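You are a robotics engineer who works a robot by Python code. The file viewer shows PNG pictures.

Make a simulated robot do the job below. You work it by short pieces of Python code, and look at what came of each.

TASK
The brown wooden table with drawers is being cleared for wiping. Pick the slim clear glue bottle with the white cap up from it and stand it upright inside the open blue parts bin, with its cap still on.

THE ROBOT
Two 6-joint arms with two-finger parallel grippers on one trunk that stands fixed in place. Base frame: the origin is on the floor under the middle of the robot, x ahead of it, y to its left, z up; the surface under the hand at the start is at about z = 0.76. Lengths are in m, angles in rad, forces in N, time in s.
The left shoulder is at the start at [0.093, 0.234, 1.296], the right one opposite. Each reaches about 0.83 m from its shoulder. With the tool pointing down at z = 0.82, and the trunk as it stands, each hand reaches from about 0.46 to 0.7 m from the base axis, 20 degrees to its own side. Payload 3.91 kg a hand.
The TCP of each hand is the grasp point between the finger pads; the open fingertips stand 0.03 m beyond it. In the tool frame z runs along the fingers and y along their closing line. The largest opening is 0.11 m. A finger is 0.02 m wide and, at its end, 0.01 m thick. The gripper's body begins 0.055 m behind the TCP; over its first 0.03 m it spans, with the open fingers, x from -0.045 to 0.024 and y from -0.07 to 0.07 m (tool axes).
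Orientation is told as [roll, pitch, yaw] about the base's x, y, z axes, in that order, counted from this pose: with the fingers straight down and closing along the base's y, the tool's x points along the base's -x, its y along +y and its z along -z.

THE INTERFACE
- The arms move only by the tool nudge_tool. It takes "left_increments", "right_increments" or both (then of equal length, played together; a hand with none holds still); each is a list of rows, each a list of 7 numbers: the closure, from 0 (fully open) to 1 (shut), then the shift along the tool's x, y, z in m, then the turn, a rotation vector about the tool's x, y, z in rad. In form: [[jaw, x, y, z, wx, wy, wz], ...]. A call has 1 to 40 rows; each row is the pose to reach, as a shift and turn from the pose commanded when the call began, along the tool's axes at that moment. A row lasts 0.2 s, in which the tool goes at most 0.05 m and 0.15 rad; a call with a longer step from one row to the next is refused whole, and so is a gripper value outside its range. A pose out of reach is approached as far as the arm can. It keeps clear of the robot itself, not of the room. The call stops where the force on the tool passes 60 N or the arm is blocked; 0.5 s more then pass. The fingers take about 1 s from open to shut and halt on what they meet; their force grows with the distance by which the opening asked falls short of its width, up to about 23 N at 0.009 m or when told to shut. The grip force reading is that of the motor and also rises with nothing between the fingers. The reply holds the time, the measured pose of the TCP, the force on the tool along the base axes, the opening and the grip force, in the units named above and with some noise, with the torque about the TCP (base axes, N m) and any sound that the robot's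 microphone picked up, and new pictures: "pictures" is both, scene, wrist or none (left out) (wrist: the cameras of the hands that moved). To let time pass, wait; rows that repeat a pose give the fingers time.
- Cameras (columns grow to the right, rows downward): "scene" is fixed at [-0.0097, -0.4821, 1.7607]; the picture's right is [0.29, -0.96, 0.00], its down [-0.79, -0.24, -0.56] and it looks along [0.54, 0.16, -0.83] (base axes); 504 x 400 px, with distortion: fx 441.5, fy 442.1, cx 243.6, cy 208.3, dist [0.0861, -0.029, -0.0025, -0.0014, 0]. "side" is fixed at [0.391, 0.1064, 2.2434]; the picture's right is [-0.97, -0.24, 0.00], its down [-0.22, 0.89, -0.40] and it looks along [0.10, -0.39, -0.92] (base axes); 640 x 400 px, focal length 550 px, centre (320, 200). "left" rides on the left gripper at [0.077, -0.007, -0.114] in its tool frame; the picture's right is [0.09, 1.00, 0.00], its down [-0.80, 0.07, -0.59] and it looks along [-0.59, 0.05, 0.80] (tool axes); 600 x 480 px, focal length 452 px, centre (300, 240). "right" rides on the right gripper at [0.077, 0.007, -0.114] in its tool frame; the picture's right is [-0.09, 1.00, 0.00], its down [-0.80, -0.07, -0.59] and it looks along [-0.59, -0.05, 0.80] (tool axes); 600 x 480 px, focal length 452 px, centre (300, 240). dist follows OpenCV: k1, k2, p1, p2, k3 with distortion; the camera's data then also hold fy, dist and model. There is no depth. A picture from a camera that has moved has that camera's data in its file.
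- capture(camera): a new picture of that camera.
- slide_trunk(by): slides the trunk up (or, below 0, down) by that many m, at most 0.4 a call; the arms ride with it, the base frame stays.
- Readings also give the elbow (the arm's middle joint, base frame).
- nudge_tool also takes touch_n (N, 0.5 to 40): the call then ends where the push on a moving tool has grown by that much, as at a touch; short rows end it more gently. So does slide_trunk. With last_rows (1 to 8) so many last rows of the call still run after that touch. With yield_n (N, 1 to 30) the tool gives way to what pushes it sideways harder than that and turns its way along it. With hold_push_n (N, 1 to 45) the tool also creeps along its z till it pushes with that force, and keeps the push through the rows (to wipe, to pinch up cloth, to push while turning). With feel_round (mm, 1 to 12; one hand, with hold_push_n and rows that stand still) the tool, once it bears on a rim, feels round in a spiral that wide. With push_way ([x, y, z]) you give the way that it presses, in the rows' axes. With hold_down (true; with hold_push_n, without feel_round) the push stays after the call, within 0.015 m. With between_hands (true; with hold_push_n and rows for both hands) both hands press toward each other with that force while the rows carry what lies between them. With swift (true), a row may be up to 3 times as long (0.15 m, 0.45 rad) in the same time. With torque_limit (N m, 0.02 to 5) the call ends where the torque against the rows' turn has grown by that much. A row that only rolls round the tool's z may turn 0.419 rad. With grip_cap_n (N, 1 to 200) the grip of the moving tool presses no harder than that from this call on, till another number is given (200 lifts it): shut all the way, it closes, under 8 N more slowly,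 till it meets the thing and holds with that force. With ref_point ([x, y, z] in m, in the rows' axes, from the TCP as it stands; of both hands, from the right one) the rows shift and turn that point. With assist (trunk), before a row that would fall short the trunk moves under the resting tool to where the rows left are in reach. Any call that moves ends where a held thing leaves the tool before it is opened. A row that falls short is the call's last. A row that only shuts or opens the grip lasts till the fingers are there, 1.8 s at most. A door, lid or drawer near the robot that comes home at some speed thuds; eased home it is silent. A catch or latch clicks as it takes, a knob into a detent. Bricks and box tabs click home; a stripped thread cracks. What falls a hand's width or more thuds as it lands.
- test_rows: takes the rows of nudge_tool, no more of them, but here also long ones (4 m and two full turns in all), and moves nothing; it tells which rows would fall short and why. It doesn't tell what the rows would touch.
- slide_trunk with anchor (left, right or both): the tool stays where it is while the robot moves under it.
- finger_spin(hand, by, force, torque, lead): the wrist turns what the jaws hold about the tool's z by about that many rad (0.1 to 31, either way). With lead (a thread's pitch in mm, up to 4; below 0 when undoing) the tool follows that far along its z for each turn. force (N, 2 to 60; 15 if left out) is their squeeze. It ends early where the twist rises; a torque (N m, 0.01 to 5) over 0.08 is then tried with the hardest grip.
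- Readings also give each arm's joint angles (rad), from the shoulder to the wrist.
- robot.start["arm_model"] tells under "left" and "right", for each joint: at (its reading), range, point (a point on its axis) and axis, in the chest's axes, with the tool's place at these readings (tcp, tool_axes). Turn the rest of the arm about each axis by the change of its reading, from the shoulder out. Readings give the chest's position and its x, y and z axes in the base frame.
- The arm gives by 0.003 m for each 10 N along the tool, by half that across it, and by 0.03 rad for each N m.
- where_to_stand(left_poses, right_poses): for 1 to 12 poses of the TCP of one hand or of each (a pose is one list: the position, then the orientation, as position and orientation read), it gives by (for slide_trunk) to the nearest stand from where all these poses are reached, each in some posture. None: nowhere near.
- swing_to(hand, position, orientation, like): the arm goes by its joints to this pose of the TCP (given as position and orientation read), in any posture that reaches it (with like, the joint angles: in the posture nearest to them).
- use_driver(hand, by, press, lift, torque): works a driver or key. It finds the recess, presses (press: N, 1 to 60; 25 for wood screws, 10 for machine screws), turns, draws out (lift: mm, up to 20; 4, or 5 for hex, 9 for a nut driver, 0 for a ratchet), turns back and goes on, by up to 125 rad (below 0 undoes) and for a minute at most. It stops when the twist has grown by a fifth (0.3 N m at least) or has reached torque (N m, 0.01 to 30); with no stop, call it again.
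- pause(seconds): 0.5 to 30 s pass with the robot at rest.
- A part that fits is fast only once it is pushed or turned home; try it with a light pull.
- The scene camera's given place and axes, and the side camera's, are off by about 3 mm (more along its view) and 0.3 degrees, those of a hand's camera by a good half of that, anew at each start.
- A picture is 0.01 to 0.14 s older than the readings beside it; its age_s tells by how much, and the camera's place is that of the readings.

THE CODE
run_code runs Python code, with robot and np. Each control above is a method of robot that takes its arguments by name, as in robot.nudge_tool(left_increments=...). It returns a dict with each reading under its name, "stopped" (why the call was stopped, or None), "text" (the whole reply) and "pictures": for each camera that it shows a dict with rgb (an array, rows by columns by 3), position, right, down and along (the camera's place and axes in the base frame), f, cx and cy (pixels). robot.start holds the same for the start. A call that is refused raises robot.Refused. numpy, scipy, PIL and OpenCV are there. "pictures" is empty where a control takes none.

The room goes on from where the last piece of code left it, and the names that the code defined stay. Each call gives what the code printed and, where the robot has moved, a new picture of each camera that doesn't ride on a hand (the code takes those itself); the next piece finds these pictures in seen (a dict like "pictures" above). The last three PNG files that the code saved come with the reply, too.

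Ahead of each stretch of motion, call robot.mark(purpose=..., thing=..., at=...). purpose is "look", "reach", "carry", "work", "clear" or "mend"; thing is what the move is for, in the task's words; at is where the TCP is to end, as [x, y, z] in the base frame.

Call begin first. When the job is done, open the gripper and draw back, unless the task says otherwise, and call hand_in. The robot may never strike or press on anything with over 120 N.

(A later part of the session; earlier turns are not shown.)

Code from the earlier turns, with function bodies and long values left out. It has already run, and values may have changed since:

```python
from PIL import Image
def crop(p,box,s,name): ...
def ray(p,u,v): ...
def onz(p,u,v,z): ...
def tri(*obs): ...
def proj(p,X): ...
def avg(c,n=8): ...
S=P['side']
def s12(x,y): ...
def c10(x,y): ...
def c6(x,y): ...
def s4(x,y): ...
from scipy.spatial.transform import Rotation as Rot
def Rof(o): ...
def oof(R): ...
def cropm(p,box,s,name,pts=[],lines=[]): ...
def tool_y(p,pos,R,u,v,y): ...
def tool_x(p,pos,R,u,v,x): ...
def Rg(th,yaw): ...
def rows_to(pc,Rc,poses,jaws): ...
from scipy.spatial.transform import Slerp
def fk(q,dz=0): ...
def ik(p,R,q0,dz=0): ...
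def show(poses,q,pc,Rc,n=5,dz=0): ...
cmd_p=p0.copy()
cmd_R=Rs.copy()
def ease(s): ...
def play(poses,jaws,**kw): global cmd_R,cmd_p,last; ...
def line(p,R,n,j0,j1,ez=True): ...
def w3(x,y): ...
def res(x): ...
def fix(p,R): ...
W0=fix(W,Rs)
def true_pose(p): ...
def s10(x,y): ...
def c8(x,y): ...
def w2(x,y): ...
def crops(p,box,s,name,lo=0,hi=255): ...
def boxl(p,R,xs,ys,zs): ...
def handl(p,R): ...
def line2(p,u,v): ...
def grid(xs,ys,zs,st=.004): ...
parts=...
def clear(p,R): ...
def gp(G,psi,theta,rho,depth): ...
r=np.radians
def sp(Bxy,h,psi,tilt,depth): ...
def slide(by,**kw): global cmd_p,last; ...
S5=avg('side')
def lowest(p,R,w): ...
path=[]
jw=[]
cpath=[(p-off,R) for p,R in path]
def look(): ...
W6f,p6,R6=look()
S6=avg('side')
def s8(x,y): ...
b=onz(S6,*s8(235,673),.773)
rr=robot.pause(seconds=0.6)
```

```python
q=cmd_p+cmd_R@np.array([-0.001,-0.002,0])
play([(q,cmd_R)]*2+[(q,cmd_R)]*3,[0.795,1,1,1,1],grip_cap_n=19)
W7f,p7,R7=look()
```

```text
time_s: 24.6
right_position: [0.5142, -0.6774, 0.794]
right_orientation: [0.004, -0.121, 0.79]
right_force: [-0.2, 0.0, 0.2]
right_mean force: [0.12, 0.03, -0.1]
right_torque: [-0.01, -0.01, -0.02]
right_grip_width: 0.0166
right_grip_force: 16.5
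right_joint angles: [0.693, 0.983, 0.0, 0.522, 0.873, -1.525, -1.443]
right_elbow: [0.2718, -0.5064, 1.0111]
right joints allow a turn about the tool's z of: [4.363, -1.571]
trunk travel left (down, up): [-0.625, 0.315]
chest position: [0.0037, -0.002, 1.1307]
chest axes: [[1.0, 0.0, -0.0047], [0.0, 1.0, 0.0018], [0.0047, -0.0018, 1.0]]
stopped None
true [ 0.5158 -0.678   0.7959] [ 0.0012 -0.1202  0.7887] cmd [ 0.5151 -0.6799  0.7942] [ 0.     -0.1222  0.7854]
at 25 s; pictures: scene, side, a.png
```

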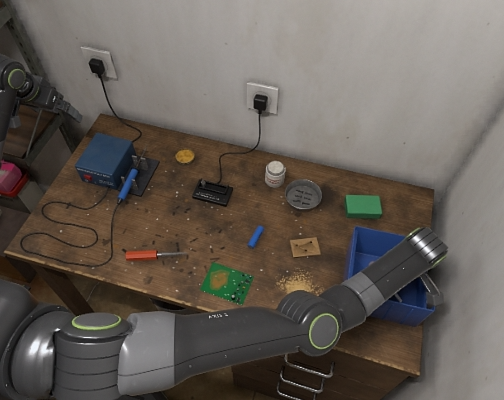

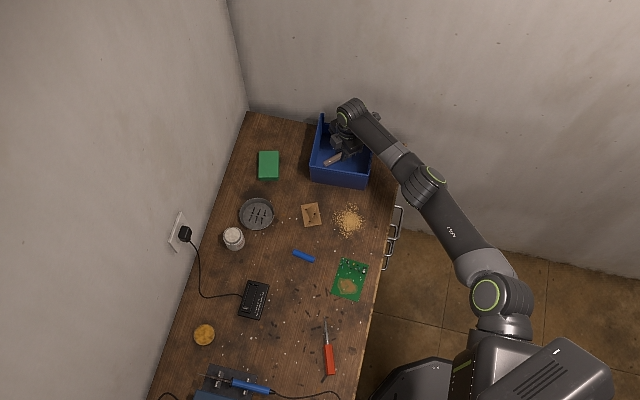

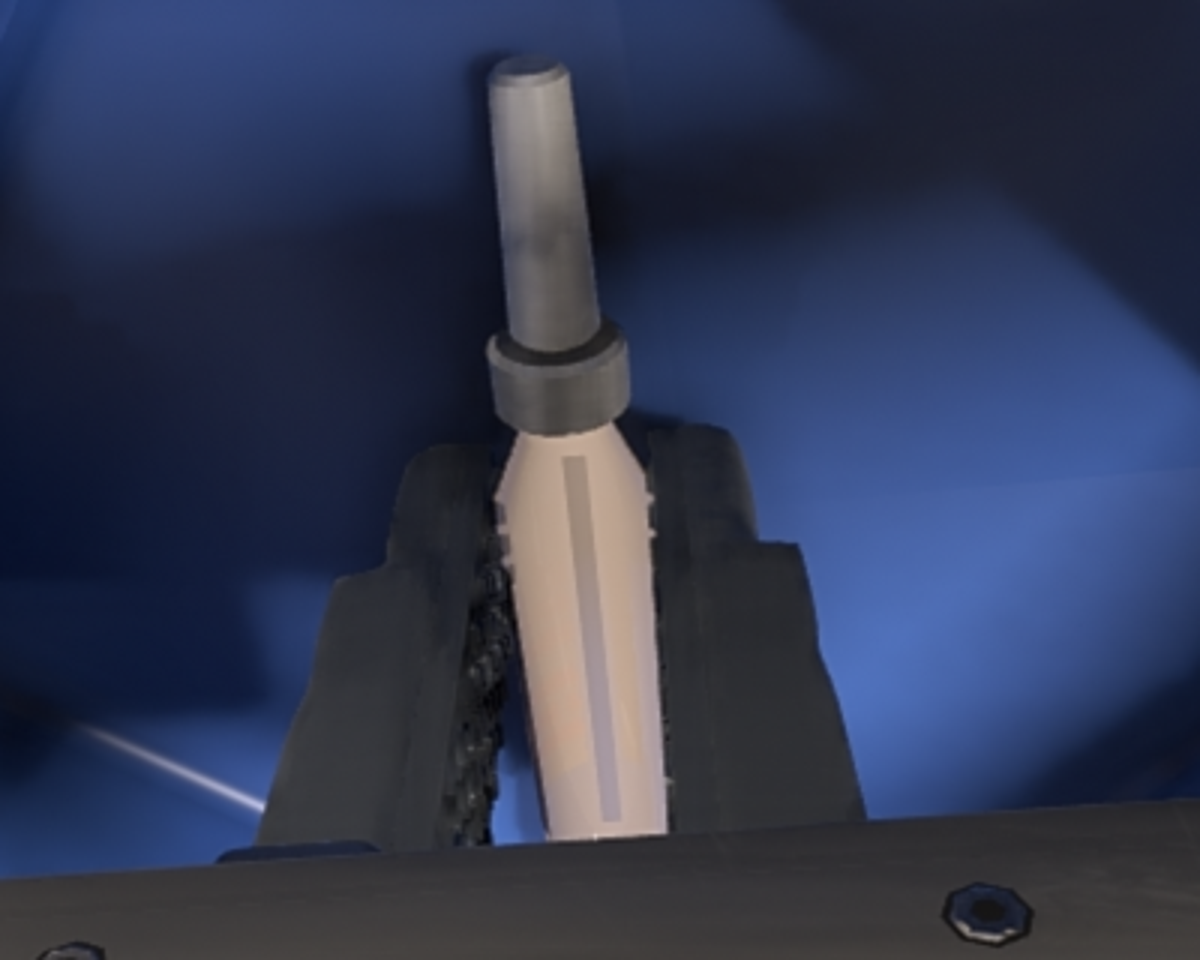

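```python
robot.mark(purpose='mend',thing='slim clear glue bottle with the white cap',at=[0.503,-0.385,0.825])
slide(0.125)
W8f,p8,R8=look()
def cmp(A,Bq,name='b.png'):
    im=Image.new('RGB',(1000,1200))
    for i,w in enumerate((A,Bq)): im.paste(Image.fromarray(w['rgb']).crop((225,0,350,300)).resize((500,1200),Image.BICUBIC),(500*i,0))
    im.save(name)
cmp(W7f,W8f)
```

```text
time_s: 26.8
left_position: [0.6651, 0.2354, 1.0645]
left_orientation: [0.003, -0.421, -0.001]
left_force: [-0.2, 0.3, 0.2]
left_torque: [-0.01, 0.01, -0.03]
left_grip_width: 0.11
left_grip_force: 0.1
left_joint angles: [0.845, 0.246, 0.0, 1.545, 0.239, -1.941, 0.194]
left_elbow: [0.3705, 0.2845, 1.0505]
right_position: [0.5149, -0.6779, 0.9181]
right_orientation: [0.004, -0.121, 0.788]
right_force: [-0.4, -0.1, -0.1]
right_torque: [-0.01, -0.01, 0.01]
right_grip_width: 0.0166
right_grip_force: 16.2
right_joint angles: [0.688, 0.981, 0.0, 0.527, 0.874, -1.524, -1.442]
right_elbow: [0.2715, -0.5078, 1.133]
trunk travel left (down, up): [-0.75, 0.19]
chest position: [0.0071, -0.0028, 1.2538]
chest axes: [[1.0, 0.0, -0.0049], [0.0, 1.0, 0.0018], [0.0049, -0.0018, 1.0]]
true [ 0.5161 -0.6778  0.9196] [ 0.0034 -0.1195  0.7893] cmd [ 0.5151 -0.6799  0.9173] [ 0.     -0.1222  0.7854]
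at 27 s; pictures: scene, side, a.png, b.png
```

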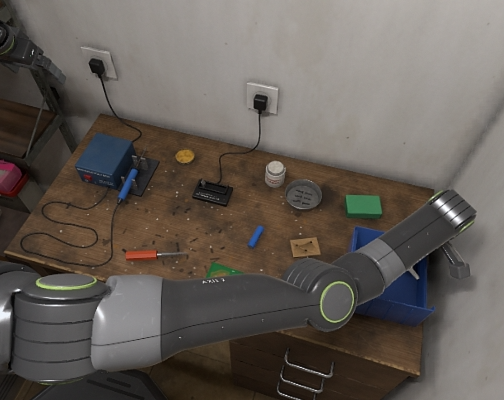

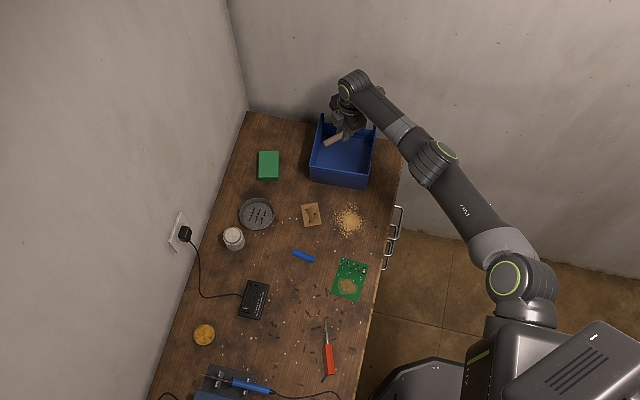

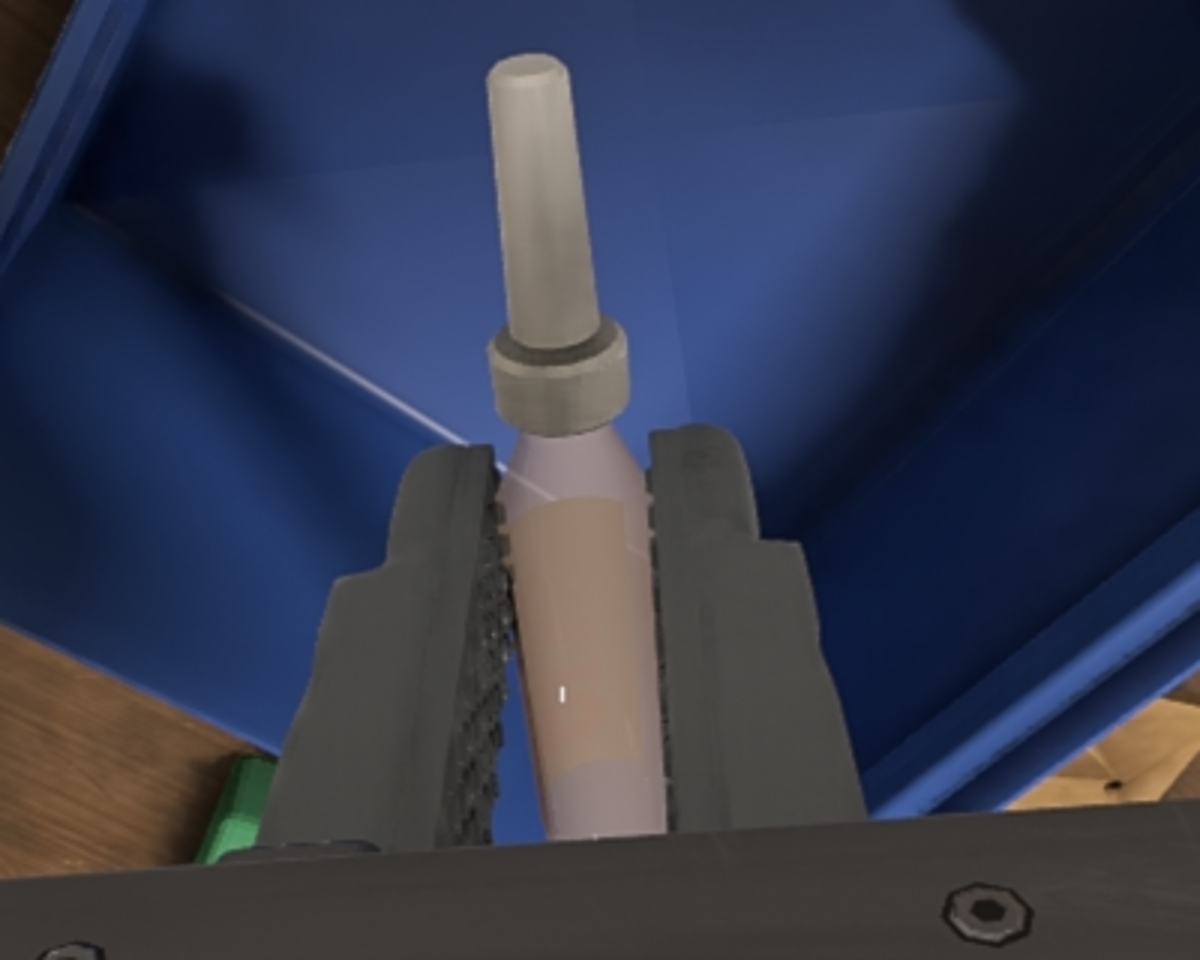

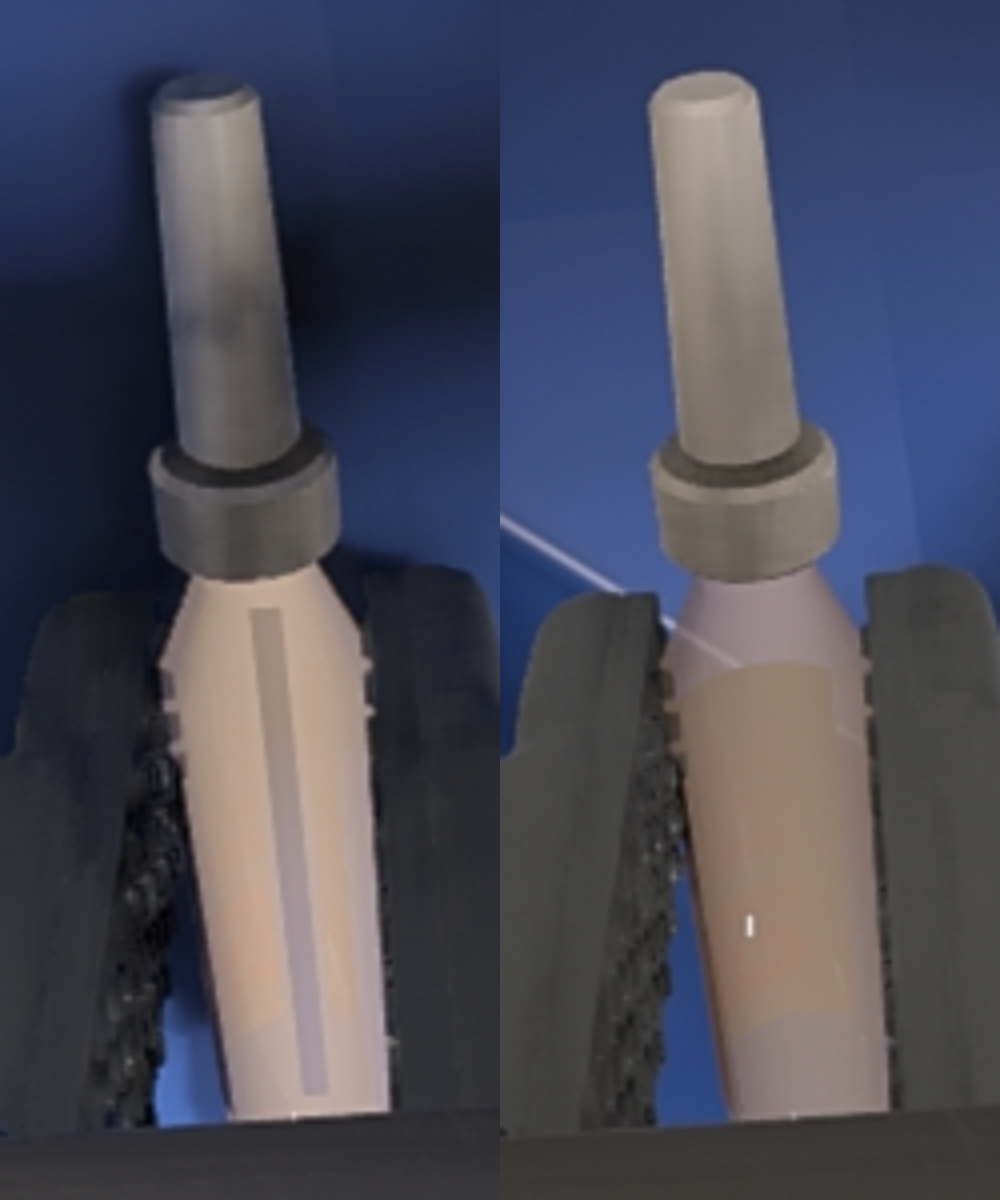

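```python
bo=np.array([0.4252,-0.5823,0])
tilt=0.1202
axis_t=np.array([np.cos(tilt),0,-np.sin(tilt)]);base_t=np.array([0,0,0.0235])-0.060*axis_t
def setbottle():
    e1=np.array([0,1.,0]);e2=np.cross(axis_t,e1)
    parts['bottle']=np.array([base_t+h*axis_t+.009*(np.cos(a)*e1+np.sin(a)*e2) for h in np.linspace(0,.115,24) for a in np.linspace(0,6.28,12)])
setbottle()
Rst=Rof([0,np.pi/2-tilt,r(105)]);spot=np.array([.503,-.408,.76])
pst=spot-Rst@base_t;print(pst,Rst@axis_t)
def bez(B,Ra,Rb,n,a=0,b=0):
    B=np.array(B);sl=Slerp([0,1],Rot.from_matrix([Ra,Rb]));out=[]
    for k,s in enumerate(ease(np.linspace(0,1,n+1)[1:])):
        p=(1-s)**3*B[0]+3*s*(1-s)**2*B[1]+3*s*s*(1-s)*B[2]+s**3*B[3]
        u=np.clip((k+1-a)/(n-a-b),0,1);u=0.4*u+0.6*ease(u);out.append((p,sl(min(u,1)).as_matrix()))
    return out
carry=bez([cmd_p,[.51,-.61,1.02],[pst[0],pst[1],1.0],pst+[0,0,.010]],cmd_R,Rst,22,0,2)
chest=np.array(last['chest position']);CA=np.array(last['chest axes']).T
q=last['right_joint angles'];pv,Rv=cmd_p,cmd_R
for p,R in carry:
    q,e=ik(p,R,q);c=clear(p,R);k=min(c,key=lambda k:c[k][0])
    print(p,round(np.linalg.norm(p-pv),3),round(Rot.from_matrix(R@Rv.T).magnitude(),3),q.round(2),k,c[k]);pv,Rv=p,R
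print('wrist',fk(q)[2][5],'handle',onz(S,327,345,.77),onz(S,331,375,.77))
print(robot.test_rows(right_increments=rows_to(cmd_p,cmd_R,carry+[(pst-[0,0,.008],Rst)],[1]*23))['text'])
cropm(W0,(150,50,500,300),3,'a.png',[spot,spot+[.009,0,0],spot-[.009,0,0],spot+[0,.009,0],spot-[0,.009,0]])
```

```text
[ 0.497  -0.3855  0.8228] [ 0. -0.  1.]
[ 0.515  -0.6788  0.9189] 0.002 0.043 [ 0.69  0.97  0.    0.54  0.83 -1.51 -1.44] bottle (30, 'far')
[ 0.5148 -0.6755  0.9234] 0.006 0.057 [ 0.64  0.97  0.    0.65  0.81 -1.54 -1.4 ] bottle (32, 'far')
[ 0.5144 -0.6695  0.9305] 0.009 0.069 [ 0.6   0.97  0.    0.78  0.77 -1.57 -1.35] bottle (35, 'far')
[ 0.5138 -0.6605  0.9394] 0.013 0.081 [ 0.55  0.97  0.    0.91  0.72 -1.62 -1.31] bottle (36, 'lip')
[ 0.5129 -0.6481  0.9494] 0.016 0.092 [ 0.52  0.96  0.    1.05  0.66 -1.67 -1.27] bottle (33, 'lip')
[ 0.5119 -0.6319  0.9594] 0.019 0.102 [ 0.49  0.94  0.    1.19  0.57 -1.73 -1.25] bottle (33, 'lip')
[ 0.5106 -0.6119  0.9684] 0.022 0.11 [ 0.46  0.9   0.    1.32  0.46 -1.81 -1.24] bottle (38, 'left')
[ 0.5091 -0.5884  0.9753] 0.024 0.116 [ 0.45  0.84  0.    1.44  0.32 -1.88 -1.26] bottle (44, 'left')
[ 0.5075 -0.5623  0.9793] 0.026 0.12 [ 0.43  0.76  0.    1.55  0.14 -1.95 -1.32] bottle (55, 'left')
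[ 0.5058 -0.5346  0.9798] 0.028 0.122 [ 0.42  0.66  0.    1.63 -0.07 -2.   -1.42] bottle (70, 'left')
[ 0.5041 -0.5065  0.9763] 0.028 0.122 [ 0.4   0.54  0.    1.69 -0.31 -2.   -1.54] bottle (85, 'left')
[ 0.5025 -0.4794  0.9686] 0.028 0.12 [ 0.37  0.41  0.    1.72 -0.55 -1.95 -1.66] bottle (100, 'left')
[ 0.501  -0.4548  0.9571] 0.027 0.116 [ 0.34  0.28  0.    1.73 -0.76 -1.86 -1.74] bottle (114, 'left')
[ 0.4998 -0.4335  0.9423] 0.026 0.11 [ 0.3   0.17  0.    1.7  -0.93 -1.75 -1.77] bottle (127, 'left')
[ 0.4988 -0.4164  0.925 ] 0.024 0.102 [ 0.26  0.09  0.    1.66 -1.08 -1.64 -1.77] fing (136, 'left')
[ 0.498  -0.4036  0.9063] 0.023 0.092 [ 0.22  0.03  0.    1.59 -1.2  -1.54 -1.73] fing (143, 'left')
[ 0.4975 -0.3948  0.8875] 0.021 0.081 [ 0.2  -0.01  0.    1.52 -1.3  -1.46 -1.67] fing (149, 'left')
[ 0.4972 -0.3895  0.8699] 0.018 0.069 [ 0.18 -0.03  0.    1.44 -1.39 -1.41 -1.61] fing (153, 'left')
[ 0.497  -0.3868  0.8546] 0.016 0.057 [ 0.17 -0.04  0.    1.37 -1.46 -1.37 -1.55] fing (156, 'left')
[ 0.497  -0.3857  0.8428] 0.012 0.043 [ 0.17 -0.04  0.    1.31 -1.51 -1.35 -1.5 ] fing (156, 'left')
[ 0.497  -0.3855  0.8354] 0.007 0.0 [ 0.18 -0.04  0.    1.28 -1.51 -1.35 -1.47] fing (157, 'left')
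[ 0.497  -0.3855  0.8328] 0.003 0.0 [ 0.18 -0.04  0.    1.27 -1.51 -1.35 -1.46] fing (157, 'left')
wrist [ 0.4482 -0.2032  0.8556] handle [ 0.4282 -0.1218  0.77  ] [ 0.4006 -0.0509  0.77  ]
every row is in reach
at 27 s; pictures: scene, side, a.png
```

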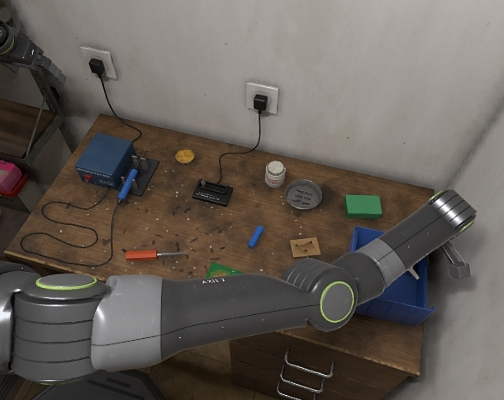

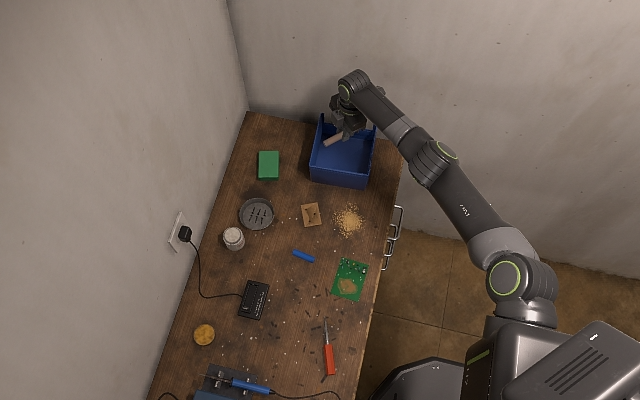

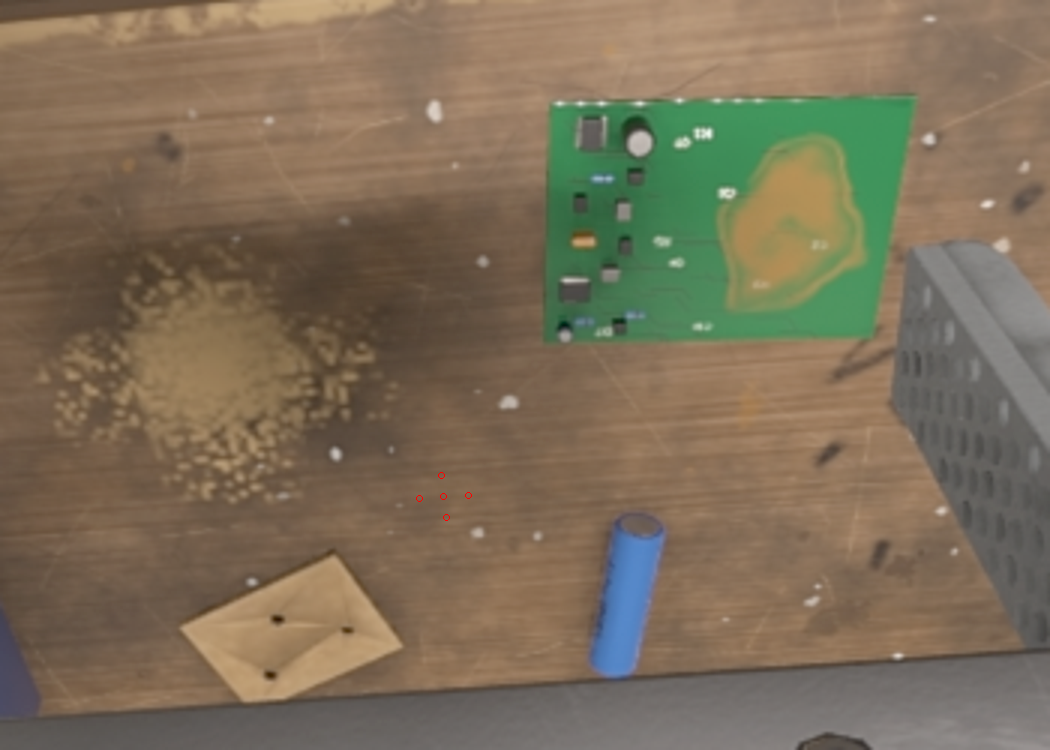

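```python
Rst=Rof([0,np.pi/2-tilt,r(110)]);pst=spot-Rst@base_t
carry=bez([cmd_p,[.515,-.63,1.0],[pst[0]+.01,pst[1]-.01,0.97],pst+[0,0,.008]],cmd_R,Rst,22,0,2)
q=last['right_joint angles'];mq=0;mc=999
for p,R in carry:
    q,e=ik(p,R,q);mq=max(mq,abs(q[5]));mc=min(mc,min(v[0] for v in clear(p,R).values()))
t=robot.test_rows(right_increments=rows_to(cmd_p,cmd_R,carry+[(pst-[0,0,.008],Rst)],[1]*23))['text'];print(mq,mc,t)
if mq<1.98 and mc>=18 and t.startswith('every'):
    robot.mark(purpose='mend',thing='slim clear glue bottle with the white cap',at=[float(v) for v in pst])
    play(carry,[1]*22)
    W9f,p9,R9=look();cmp(W8f,W9f)
    C9=avg('scene');S9=avg('side')
    ax=[(p9+R9@base_t,p9+R9@(base_t+.115*axis_t))]
    cropm(C9,(210,190,320,300),9,'c.png',[spot,*ax[0]])
```

```text
1.8955663218021686 26 every row is in reach
time_s: 32.4
right_position: [0.4958, -0.3836, 0.8323]
right_orientation: [0.008, 1.45, 1.932]
right_force: [-0.1, 1.0, -0.5]
right_torque: [0.01, 0.0, 0.0]
right_grip_width: 0.0165
right_grip_force: 16.1
right_joint angles: [0.115, -0.044, 0.0, 1.351, -1.524, -1.248, -1.492]
right_elbow: [0.1373, -0.2185, 0.9076]
right joints allow a turn about the tool's z of: [4.363, -1.396]
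trunk travel left (down, up): [-0.75, 0.19]
chest position: [0.0053, -0.0001, 1.2545]
chest axes: [[1.0, 0.0, -0.0042], [0.0, 1.0, -0.0001], [0.0042, 0.0001, 1.0]]
stopped None
true [ 0.4945 -0.3833  0.834 ] [0.0125 1.4526 1.9337] cmd [ 0.495  -0.3861  0.8308] [0.     1.4506 1.9199]
at 32 s; pictures: scene, side, a.png, b.png, c.png
```

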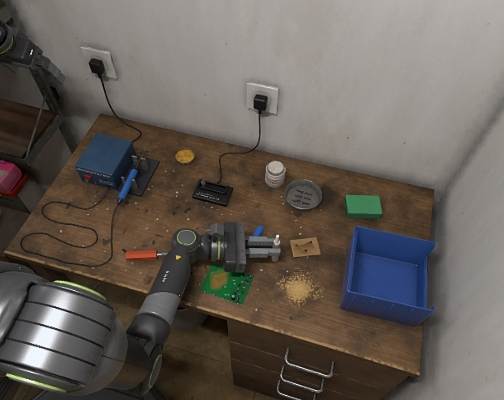

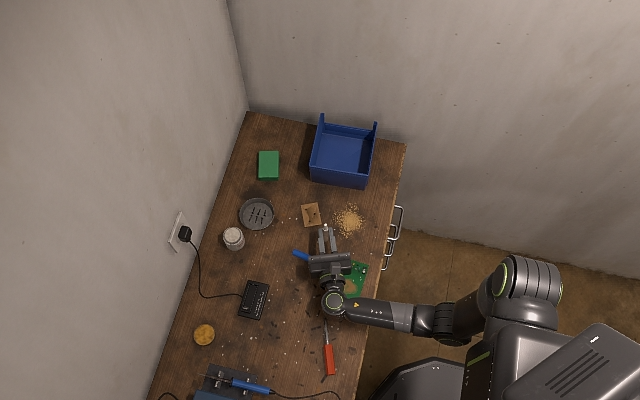

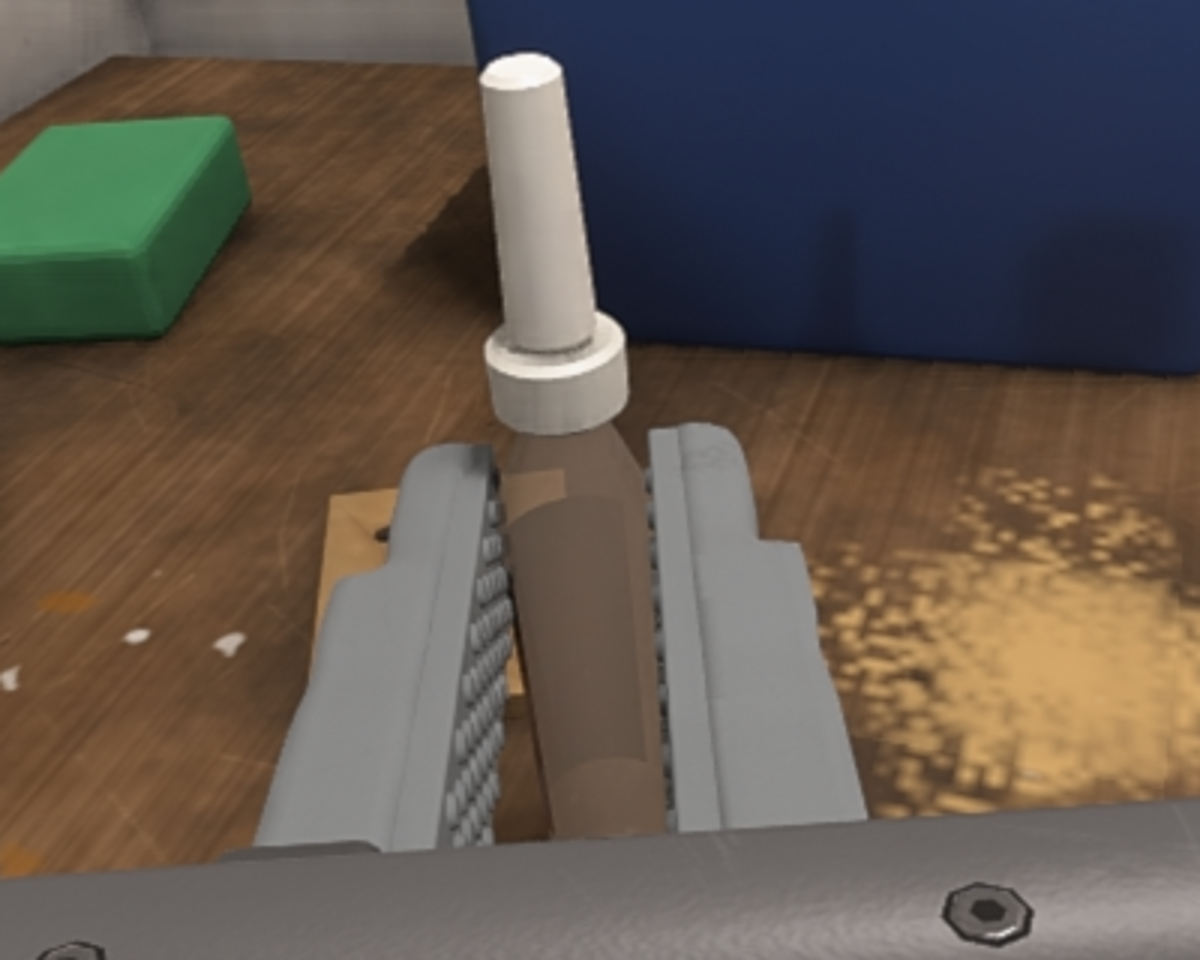

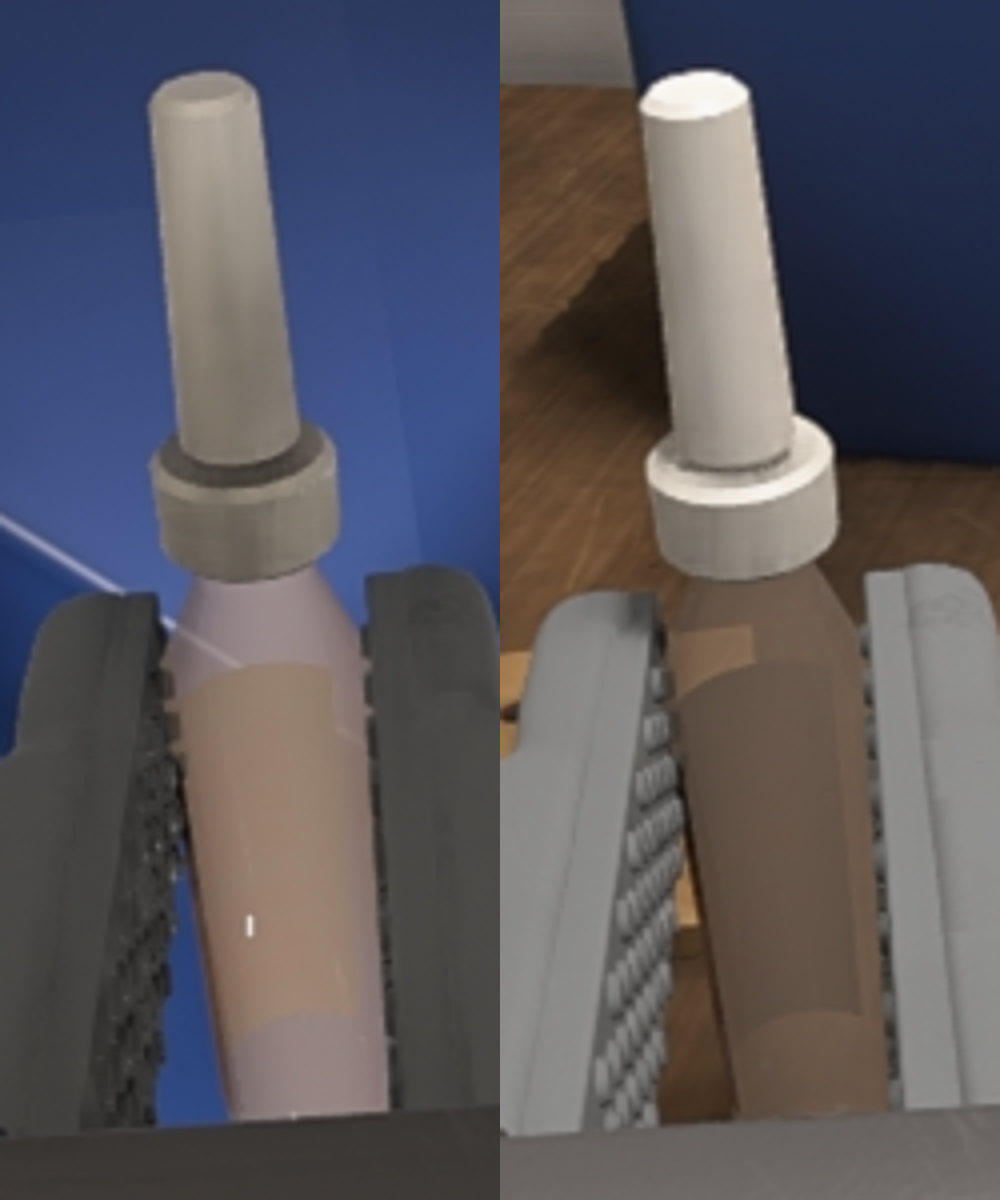

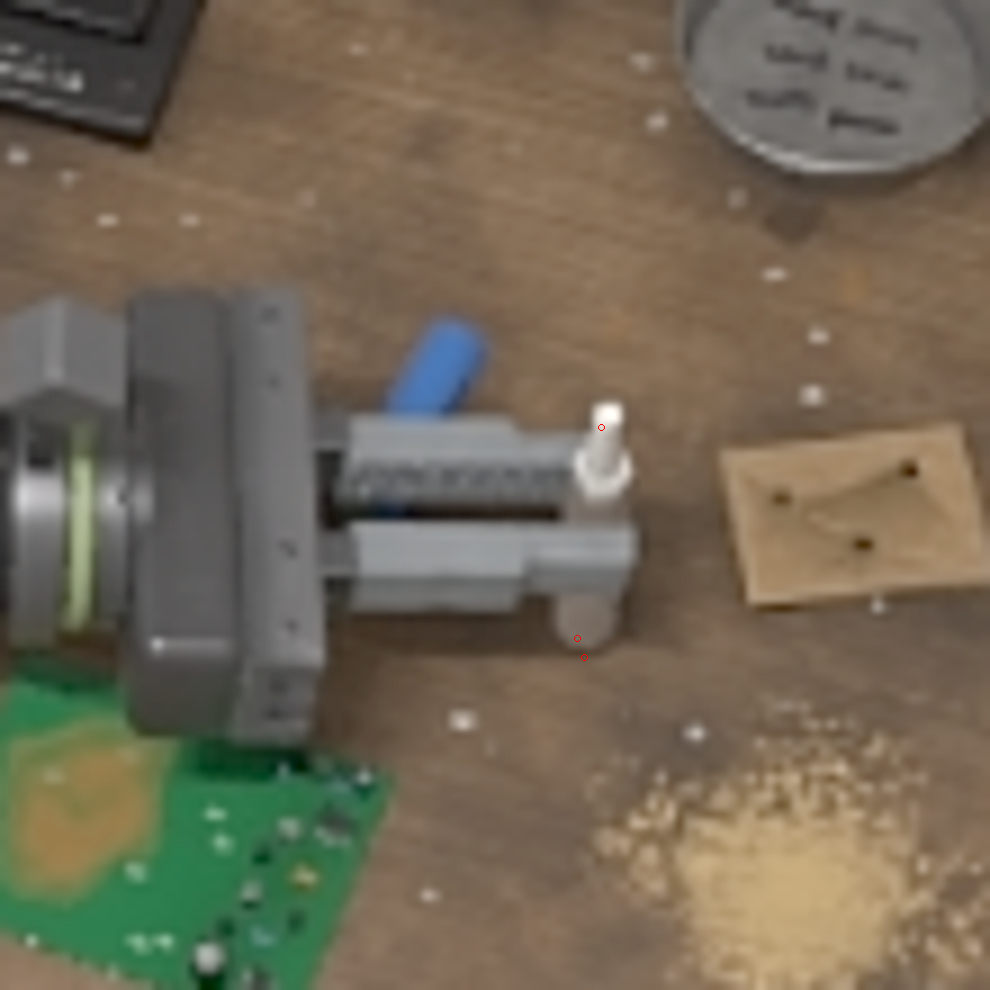

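```python
def on_axis_plane(Wn,p,R,u,v):
    o,d=ray(Wn,u,v);o=R.T@(o-p);d=R.T@d;n=np.cross(axis_t,[0,1,0]);return o+d*((base_t-o)@n)/(d@n)
Q=[on_axis_plane(W9f,p9,R9,*w3(*q)) for q in [(521,71),(555,342),(609,835)]];print(Q,[(q-base_t)@axis_t for q in Q])
a=Q[0]-Q[2];a/=np.linalg.norm(a);aw=R9@a;print('axis world',aw)
corr=Rot.from_rotvec(np.cross(aw,[0,0,1])).as_matrix()
if np.linalg.norm(aw[:2])<0.04:
    Rn=corr@cmd_R;b0=cmd_p+cmd_R@base_t
    ps=[(b0-[0,0,d]-Rn@base_t,Rn) for d in [.003,.006,.008,.009,.010,.011,.012,.013,.014,.015,.016,.017,.018]]
    play(ps,[1]*len(ps),touch_n=2)
    W10f,p10,R10=look();cmp(W9f,W10f);print('base',p10+R10@base_t)
```

```text
[array([ 0.051 , -0.0013,  0.0173]), array([ 0.0247, -0.0011,  0.0205]), array([-0.0507, -0.0018,  0.0296])] [np.float64(0.11135787987114314), np.float64(0.08490859803089627), np.float64(0.008973023234709488)]
axis world [-0.0037  0.0008  1.    ]
time_s: 34.6
right_position: [0.4954, -0.3842, 0.8217]
right_orientation: [0.013, 1.45, 1.934]
right_force: [-0.4, -0.3, -0.2]
right_torque: [0.03, -0.03, 0.03]
right_grip_width: 0.0165
right_grip_force: 16.6
right_joint angles: [0.124, -0.04, 0.0, 1.302, -1.532, -1.248, -1.452]
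right_elbow: [0.1405, -0.2197, 0.9128]
right joints allow a turn about the tool's z of: [4.363, -1.571]
trunk travel left (down, up): [-0.75, 0.19]
chest position: [0.0054, -0.0001, 1.2544]
chest axes: [[1.0, 0.0, -0.0042], [0.0, 1.0, -0.0001], [0.0042, 0.0001, 1.0]]
stopped in row 9 (right hand): the force on the tool changed by as much as was asked; the commanded pose now lies on the row's line, as far along as the tool got
stopped stopped in row 9 (right hand): the force on the tool changed by as much as was asked; the commanded pose now lies on the row's line, as far along as the tool got
true [ 0.4951 -0.3841  0.8224] [0.009  1.4508 1.9298] cmd [ 0.4954 -0.3842  0.8217] [0.013 1.45  1.934]
base [ 0.5031 -0.406   0.7596]
at 35 s; pictures: scene, side, a.png, b.png
```

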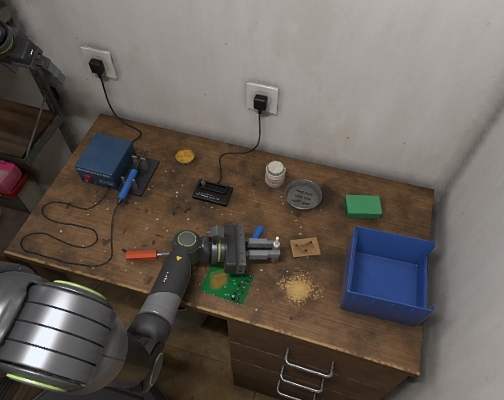

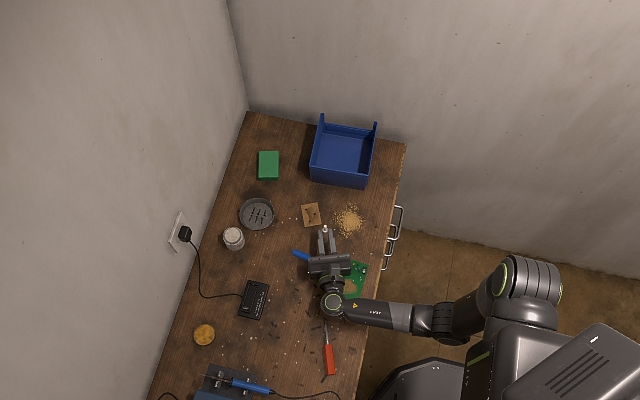

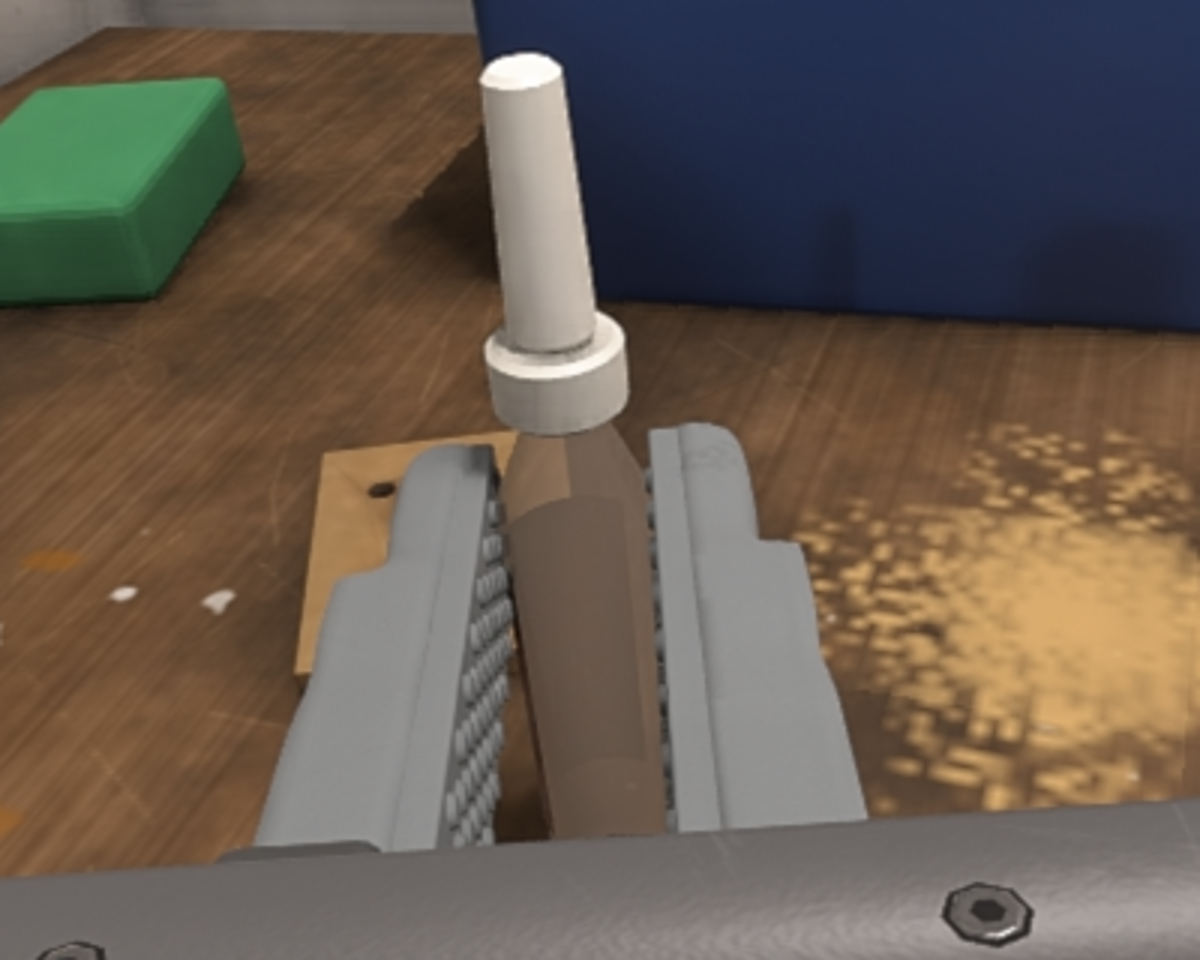

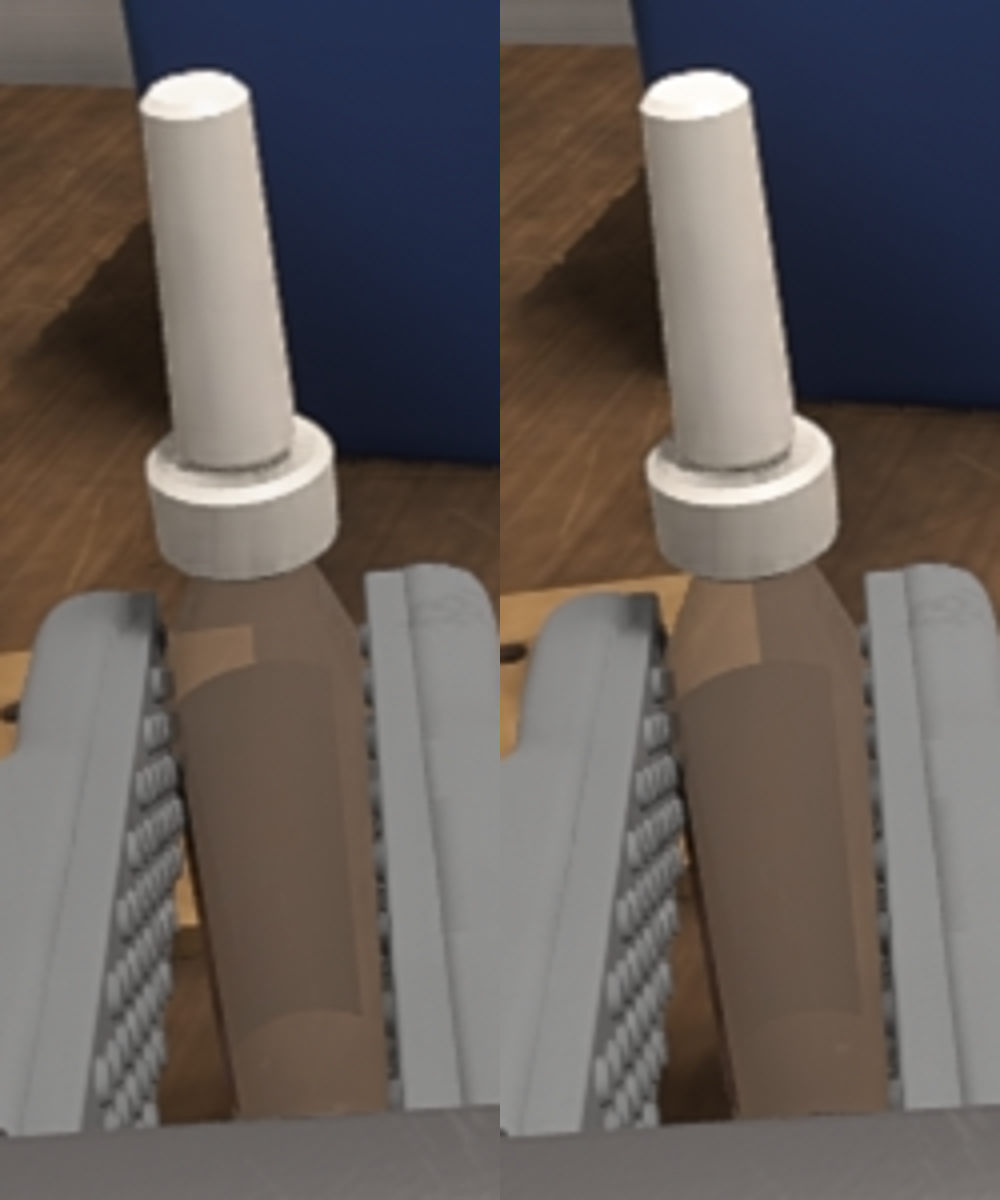

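```python
cmd_p,cmd_R=p10.copy(),R10.copy()
play([(cmd_p,cmd_R)]*3,[0.84,0.78,0.64])
W11f,p11,R11=look();cmp(W10f,W11f)
```

```text
time_s: 36.2
right_position: [0.4951, -0.3845, 0.8215]
right_orientation: [0.03, 1.451, 1.952]
right_force: [0.2, 0.9, 0.2]
right_mean force: [-0.03, 0.07, -0.01]
right_torque: [0.03, -0.03, 0.0]
right_grip_width: 0.0394
right_grip_force: 0.0
right_joint angles: [0.124, -0.04, 0.0, 1.302, -1.532, -1.248, -1.452]
right_elbow: [0.1436, -0.2214, 0.9103]
right joints allow a turn about the tool's z of: [4.363, -1.571]
trunk travel left (down, up): [-0.75, 0.19]
chest position: [0.0053, 0.0, 1.2545]
chest axes: [[1.0, 0.0, -0.0041], [0.0, 1.0, -0.0001], [0.0041, 0.0001, 1.0]]
stopped None
true [ 0.4948 -0.3845  0.8222] [0.0266 1.4508 1.947 ] cmd [ 0.4951 -0.3841  0.8224] [0.009  1.4508 1.9298]
at 36 s; pictures: scene, side, a.png, b.png
```

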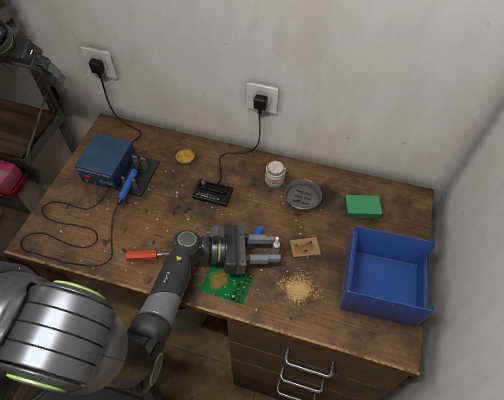

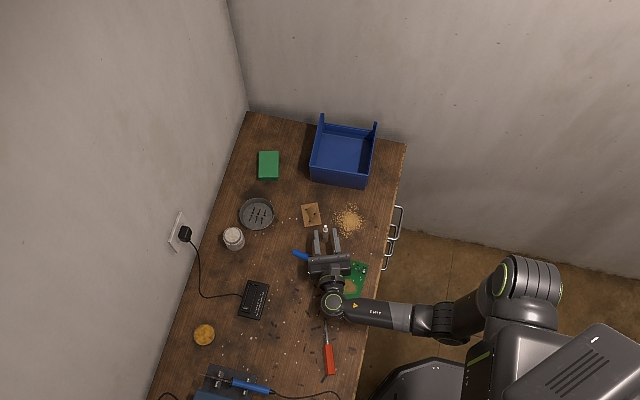

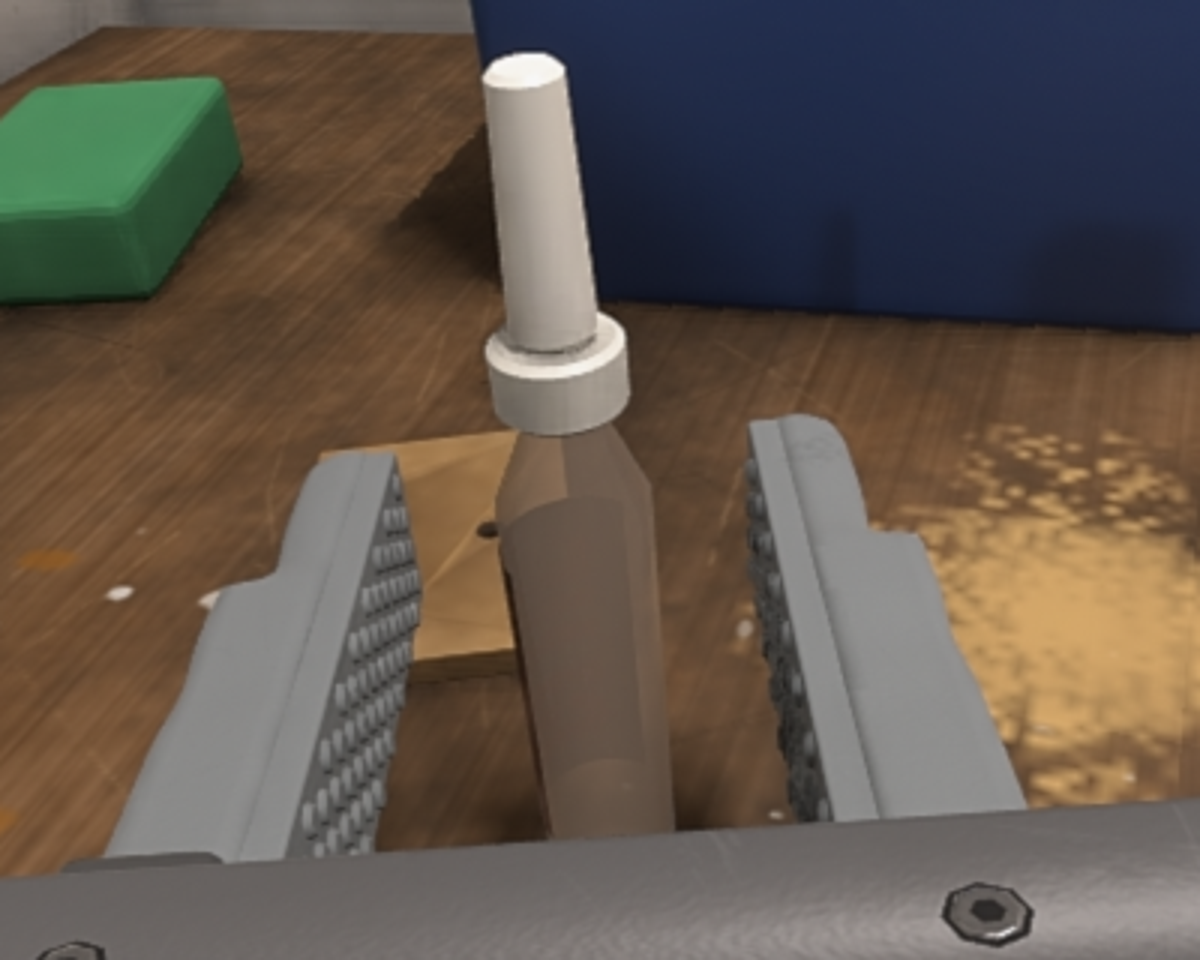

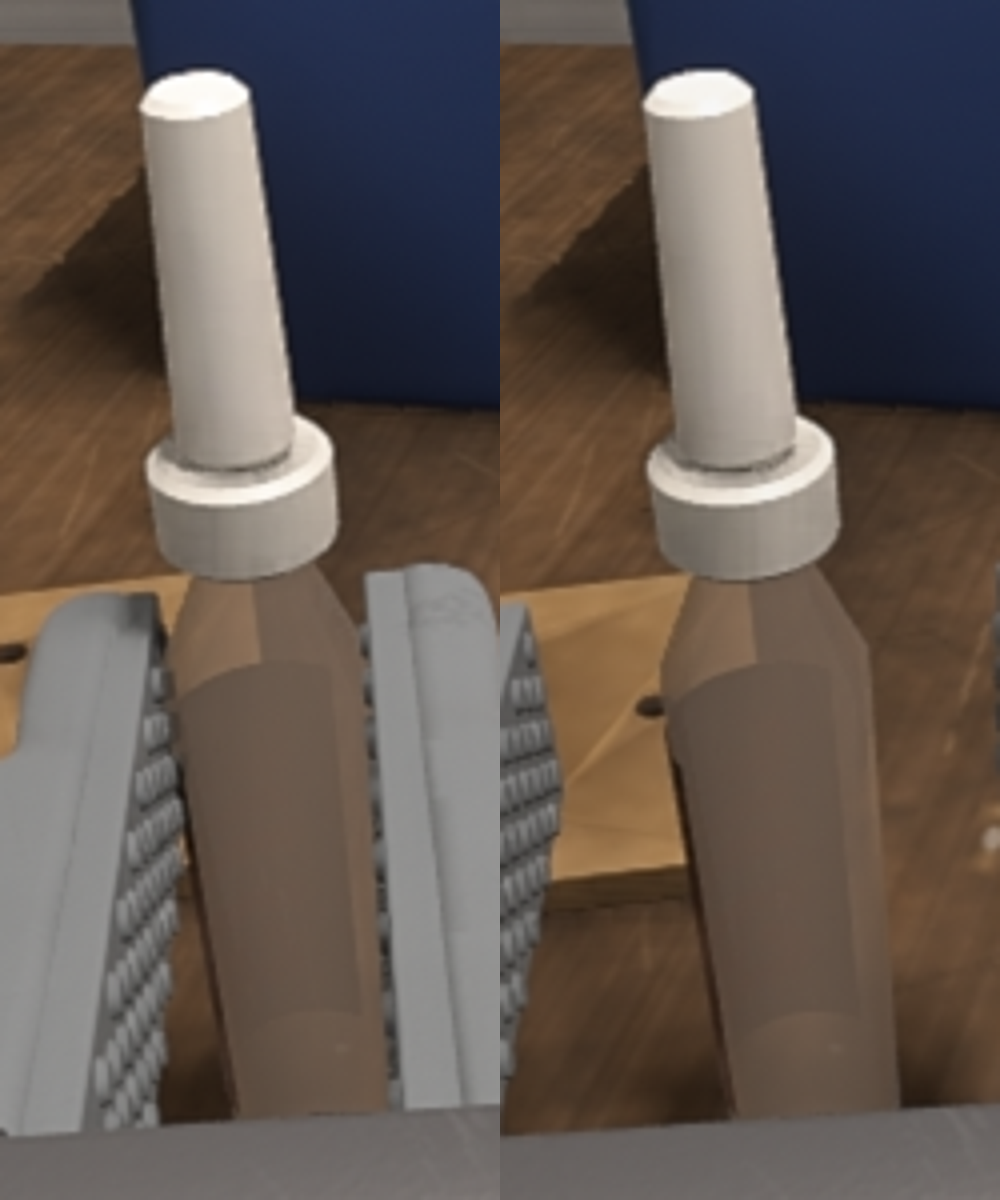

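```python
B0=p10+R10@base_t;psi=np.arctan2(-R10[1,2],-R10[0,2]);print(B0,np.degrees(psi))
ps=[]
for s in ease(np.linspace(0,1,12)[1:]):
    R=Rof([0,1.4508+(r(32)-1.4508)*s,psi]);zp=0.0235+(0.012-0.0235)*s;h=0.060+(0.054-0.060)*s
    p=B0+[0,0,h]-R[:,2]*zp;ps.append((p,R))
print('cap tip in tool',R.T@(B0+[0,0,.115]-p))
t=robot.test_rows(right_increments=rows_to(cmd_p,cmd_R,ps,[.64]*11))['text'];print(t)
if t.startswith('every'):
    robot.mark(purpose='mend',thing='slim clear glue bottle with the white cap',at=[float(v) for v in p])
    play(ps,[.64]*11)
    W12f,p12,R12=look()
```

```text
[ 0.5031 -0.406   0.7596] 110.04631841474426
cap tip in tool [ 0.0323 -0.     -0.0397]
every row is in reach
time_s: 38.9
right_position: [0.5006, -0.3995, 0.8251]
right_orientation: [0.002, 0.553, 1.919]
right_force: [0.1, -0.2, 0.1]
right_torque: [0.01, 0.01, -0.03]
right_grip_width: 0.0394
right_grip_force: 0.1
right_joint angles: [0.218, 0.258, 0.0, 1.634, -0.265, -1.658, -1.946]
right_elbow: [0.1799, -0.3184, 0.9277]
right joints allow a turn about the tool's z of: [4.887, -1.047]
trunk travel left (down, up): [-0.75, 0.19]
chest position: [0.0056, -0.0006, 1.2559]
chest axes: [[1.0, 0.0, -0.0043], [0.0, 1.0, 0.0004], [0.0043, -0.0004, 1.0]]
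stopped None
true [ 0.5019 -0.399   0.8252] [0.0015 0.5546 1.921 ] cmd [ 0.5009 -0.4001  0.8238] [-0.      0.5585  1.9207]
at 39 s; pictures: scene, side, a.png
```

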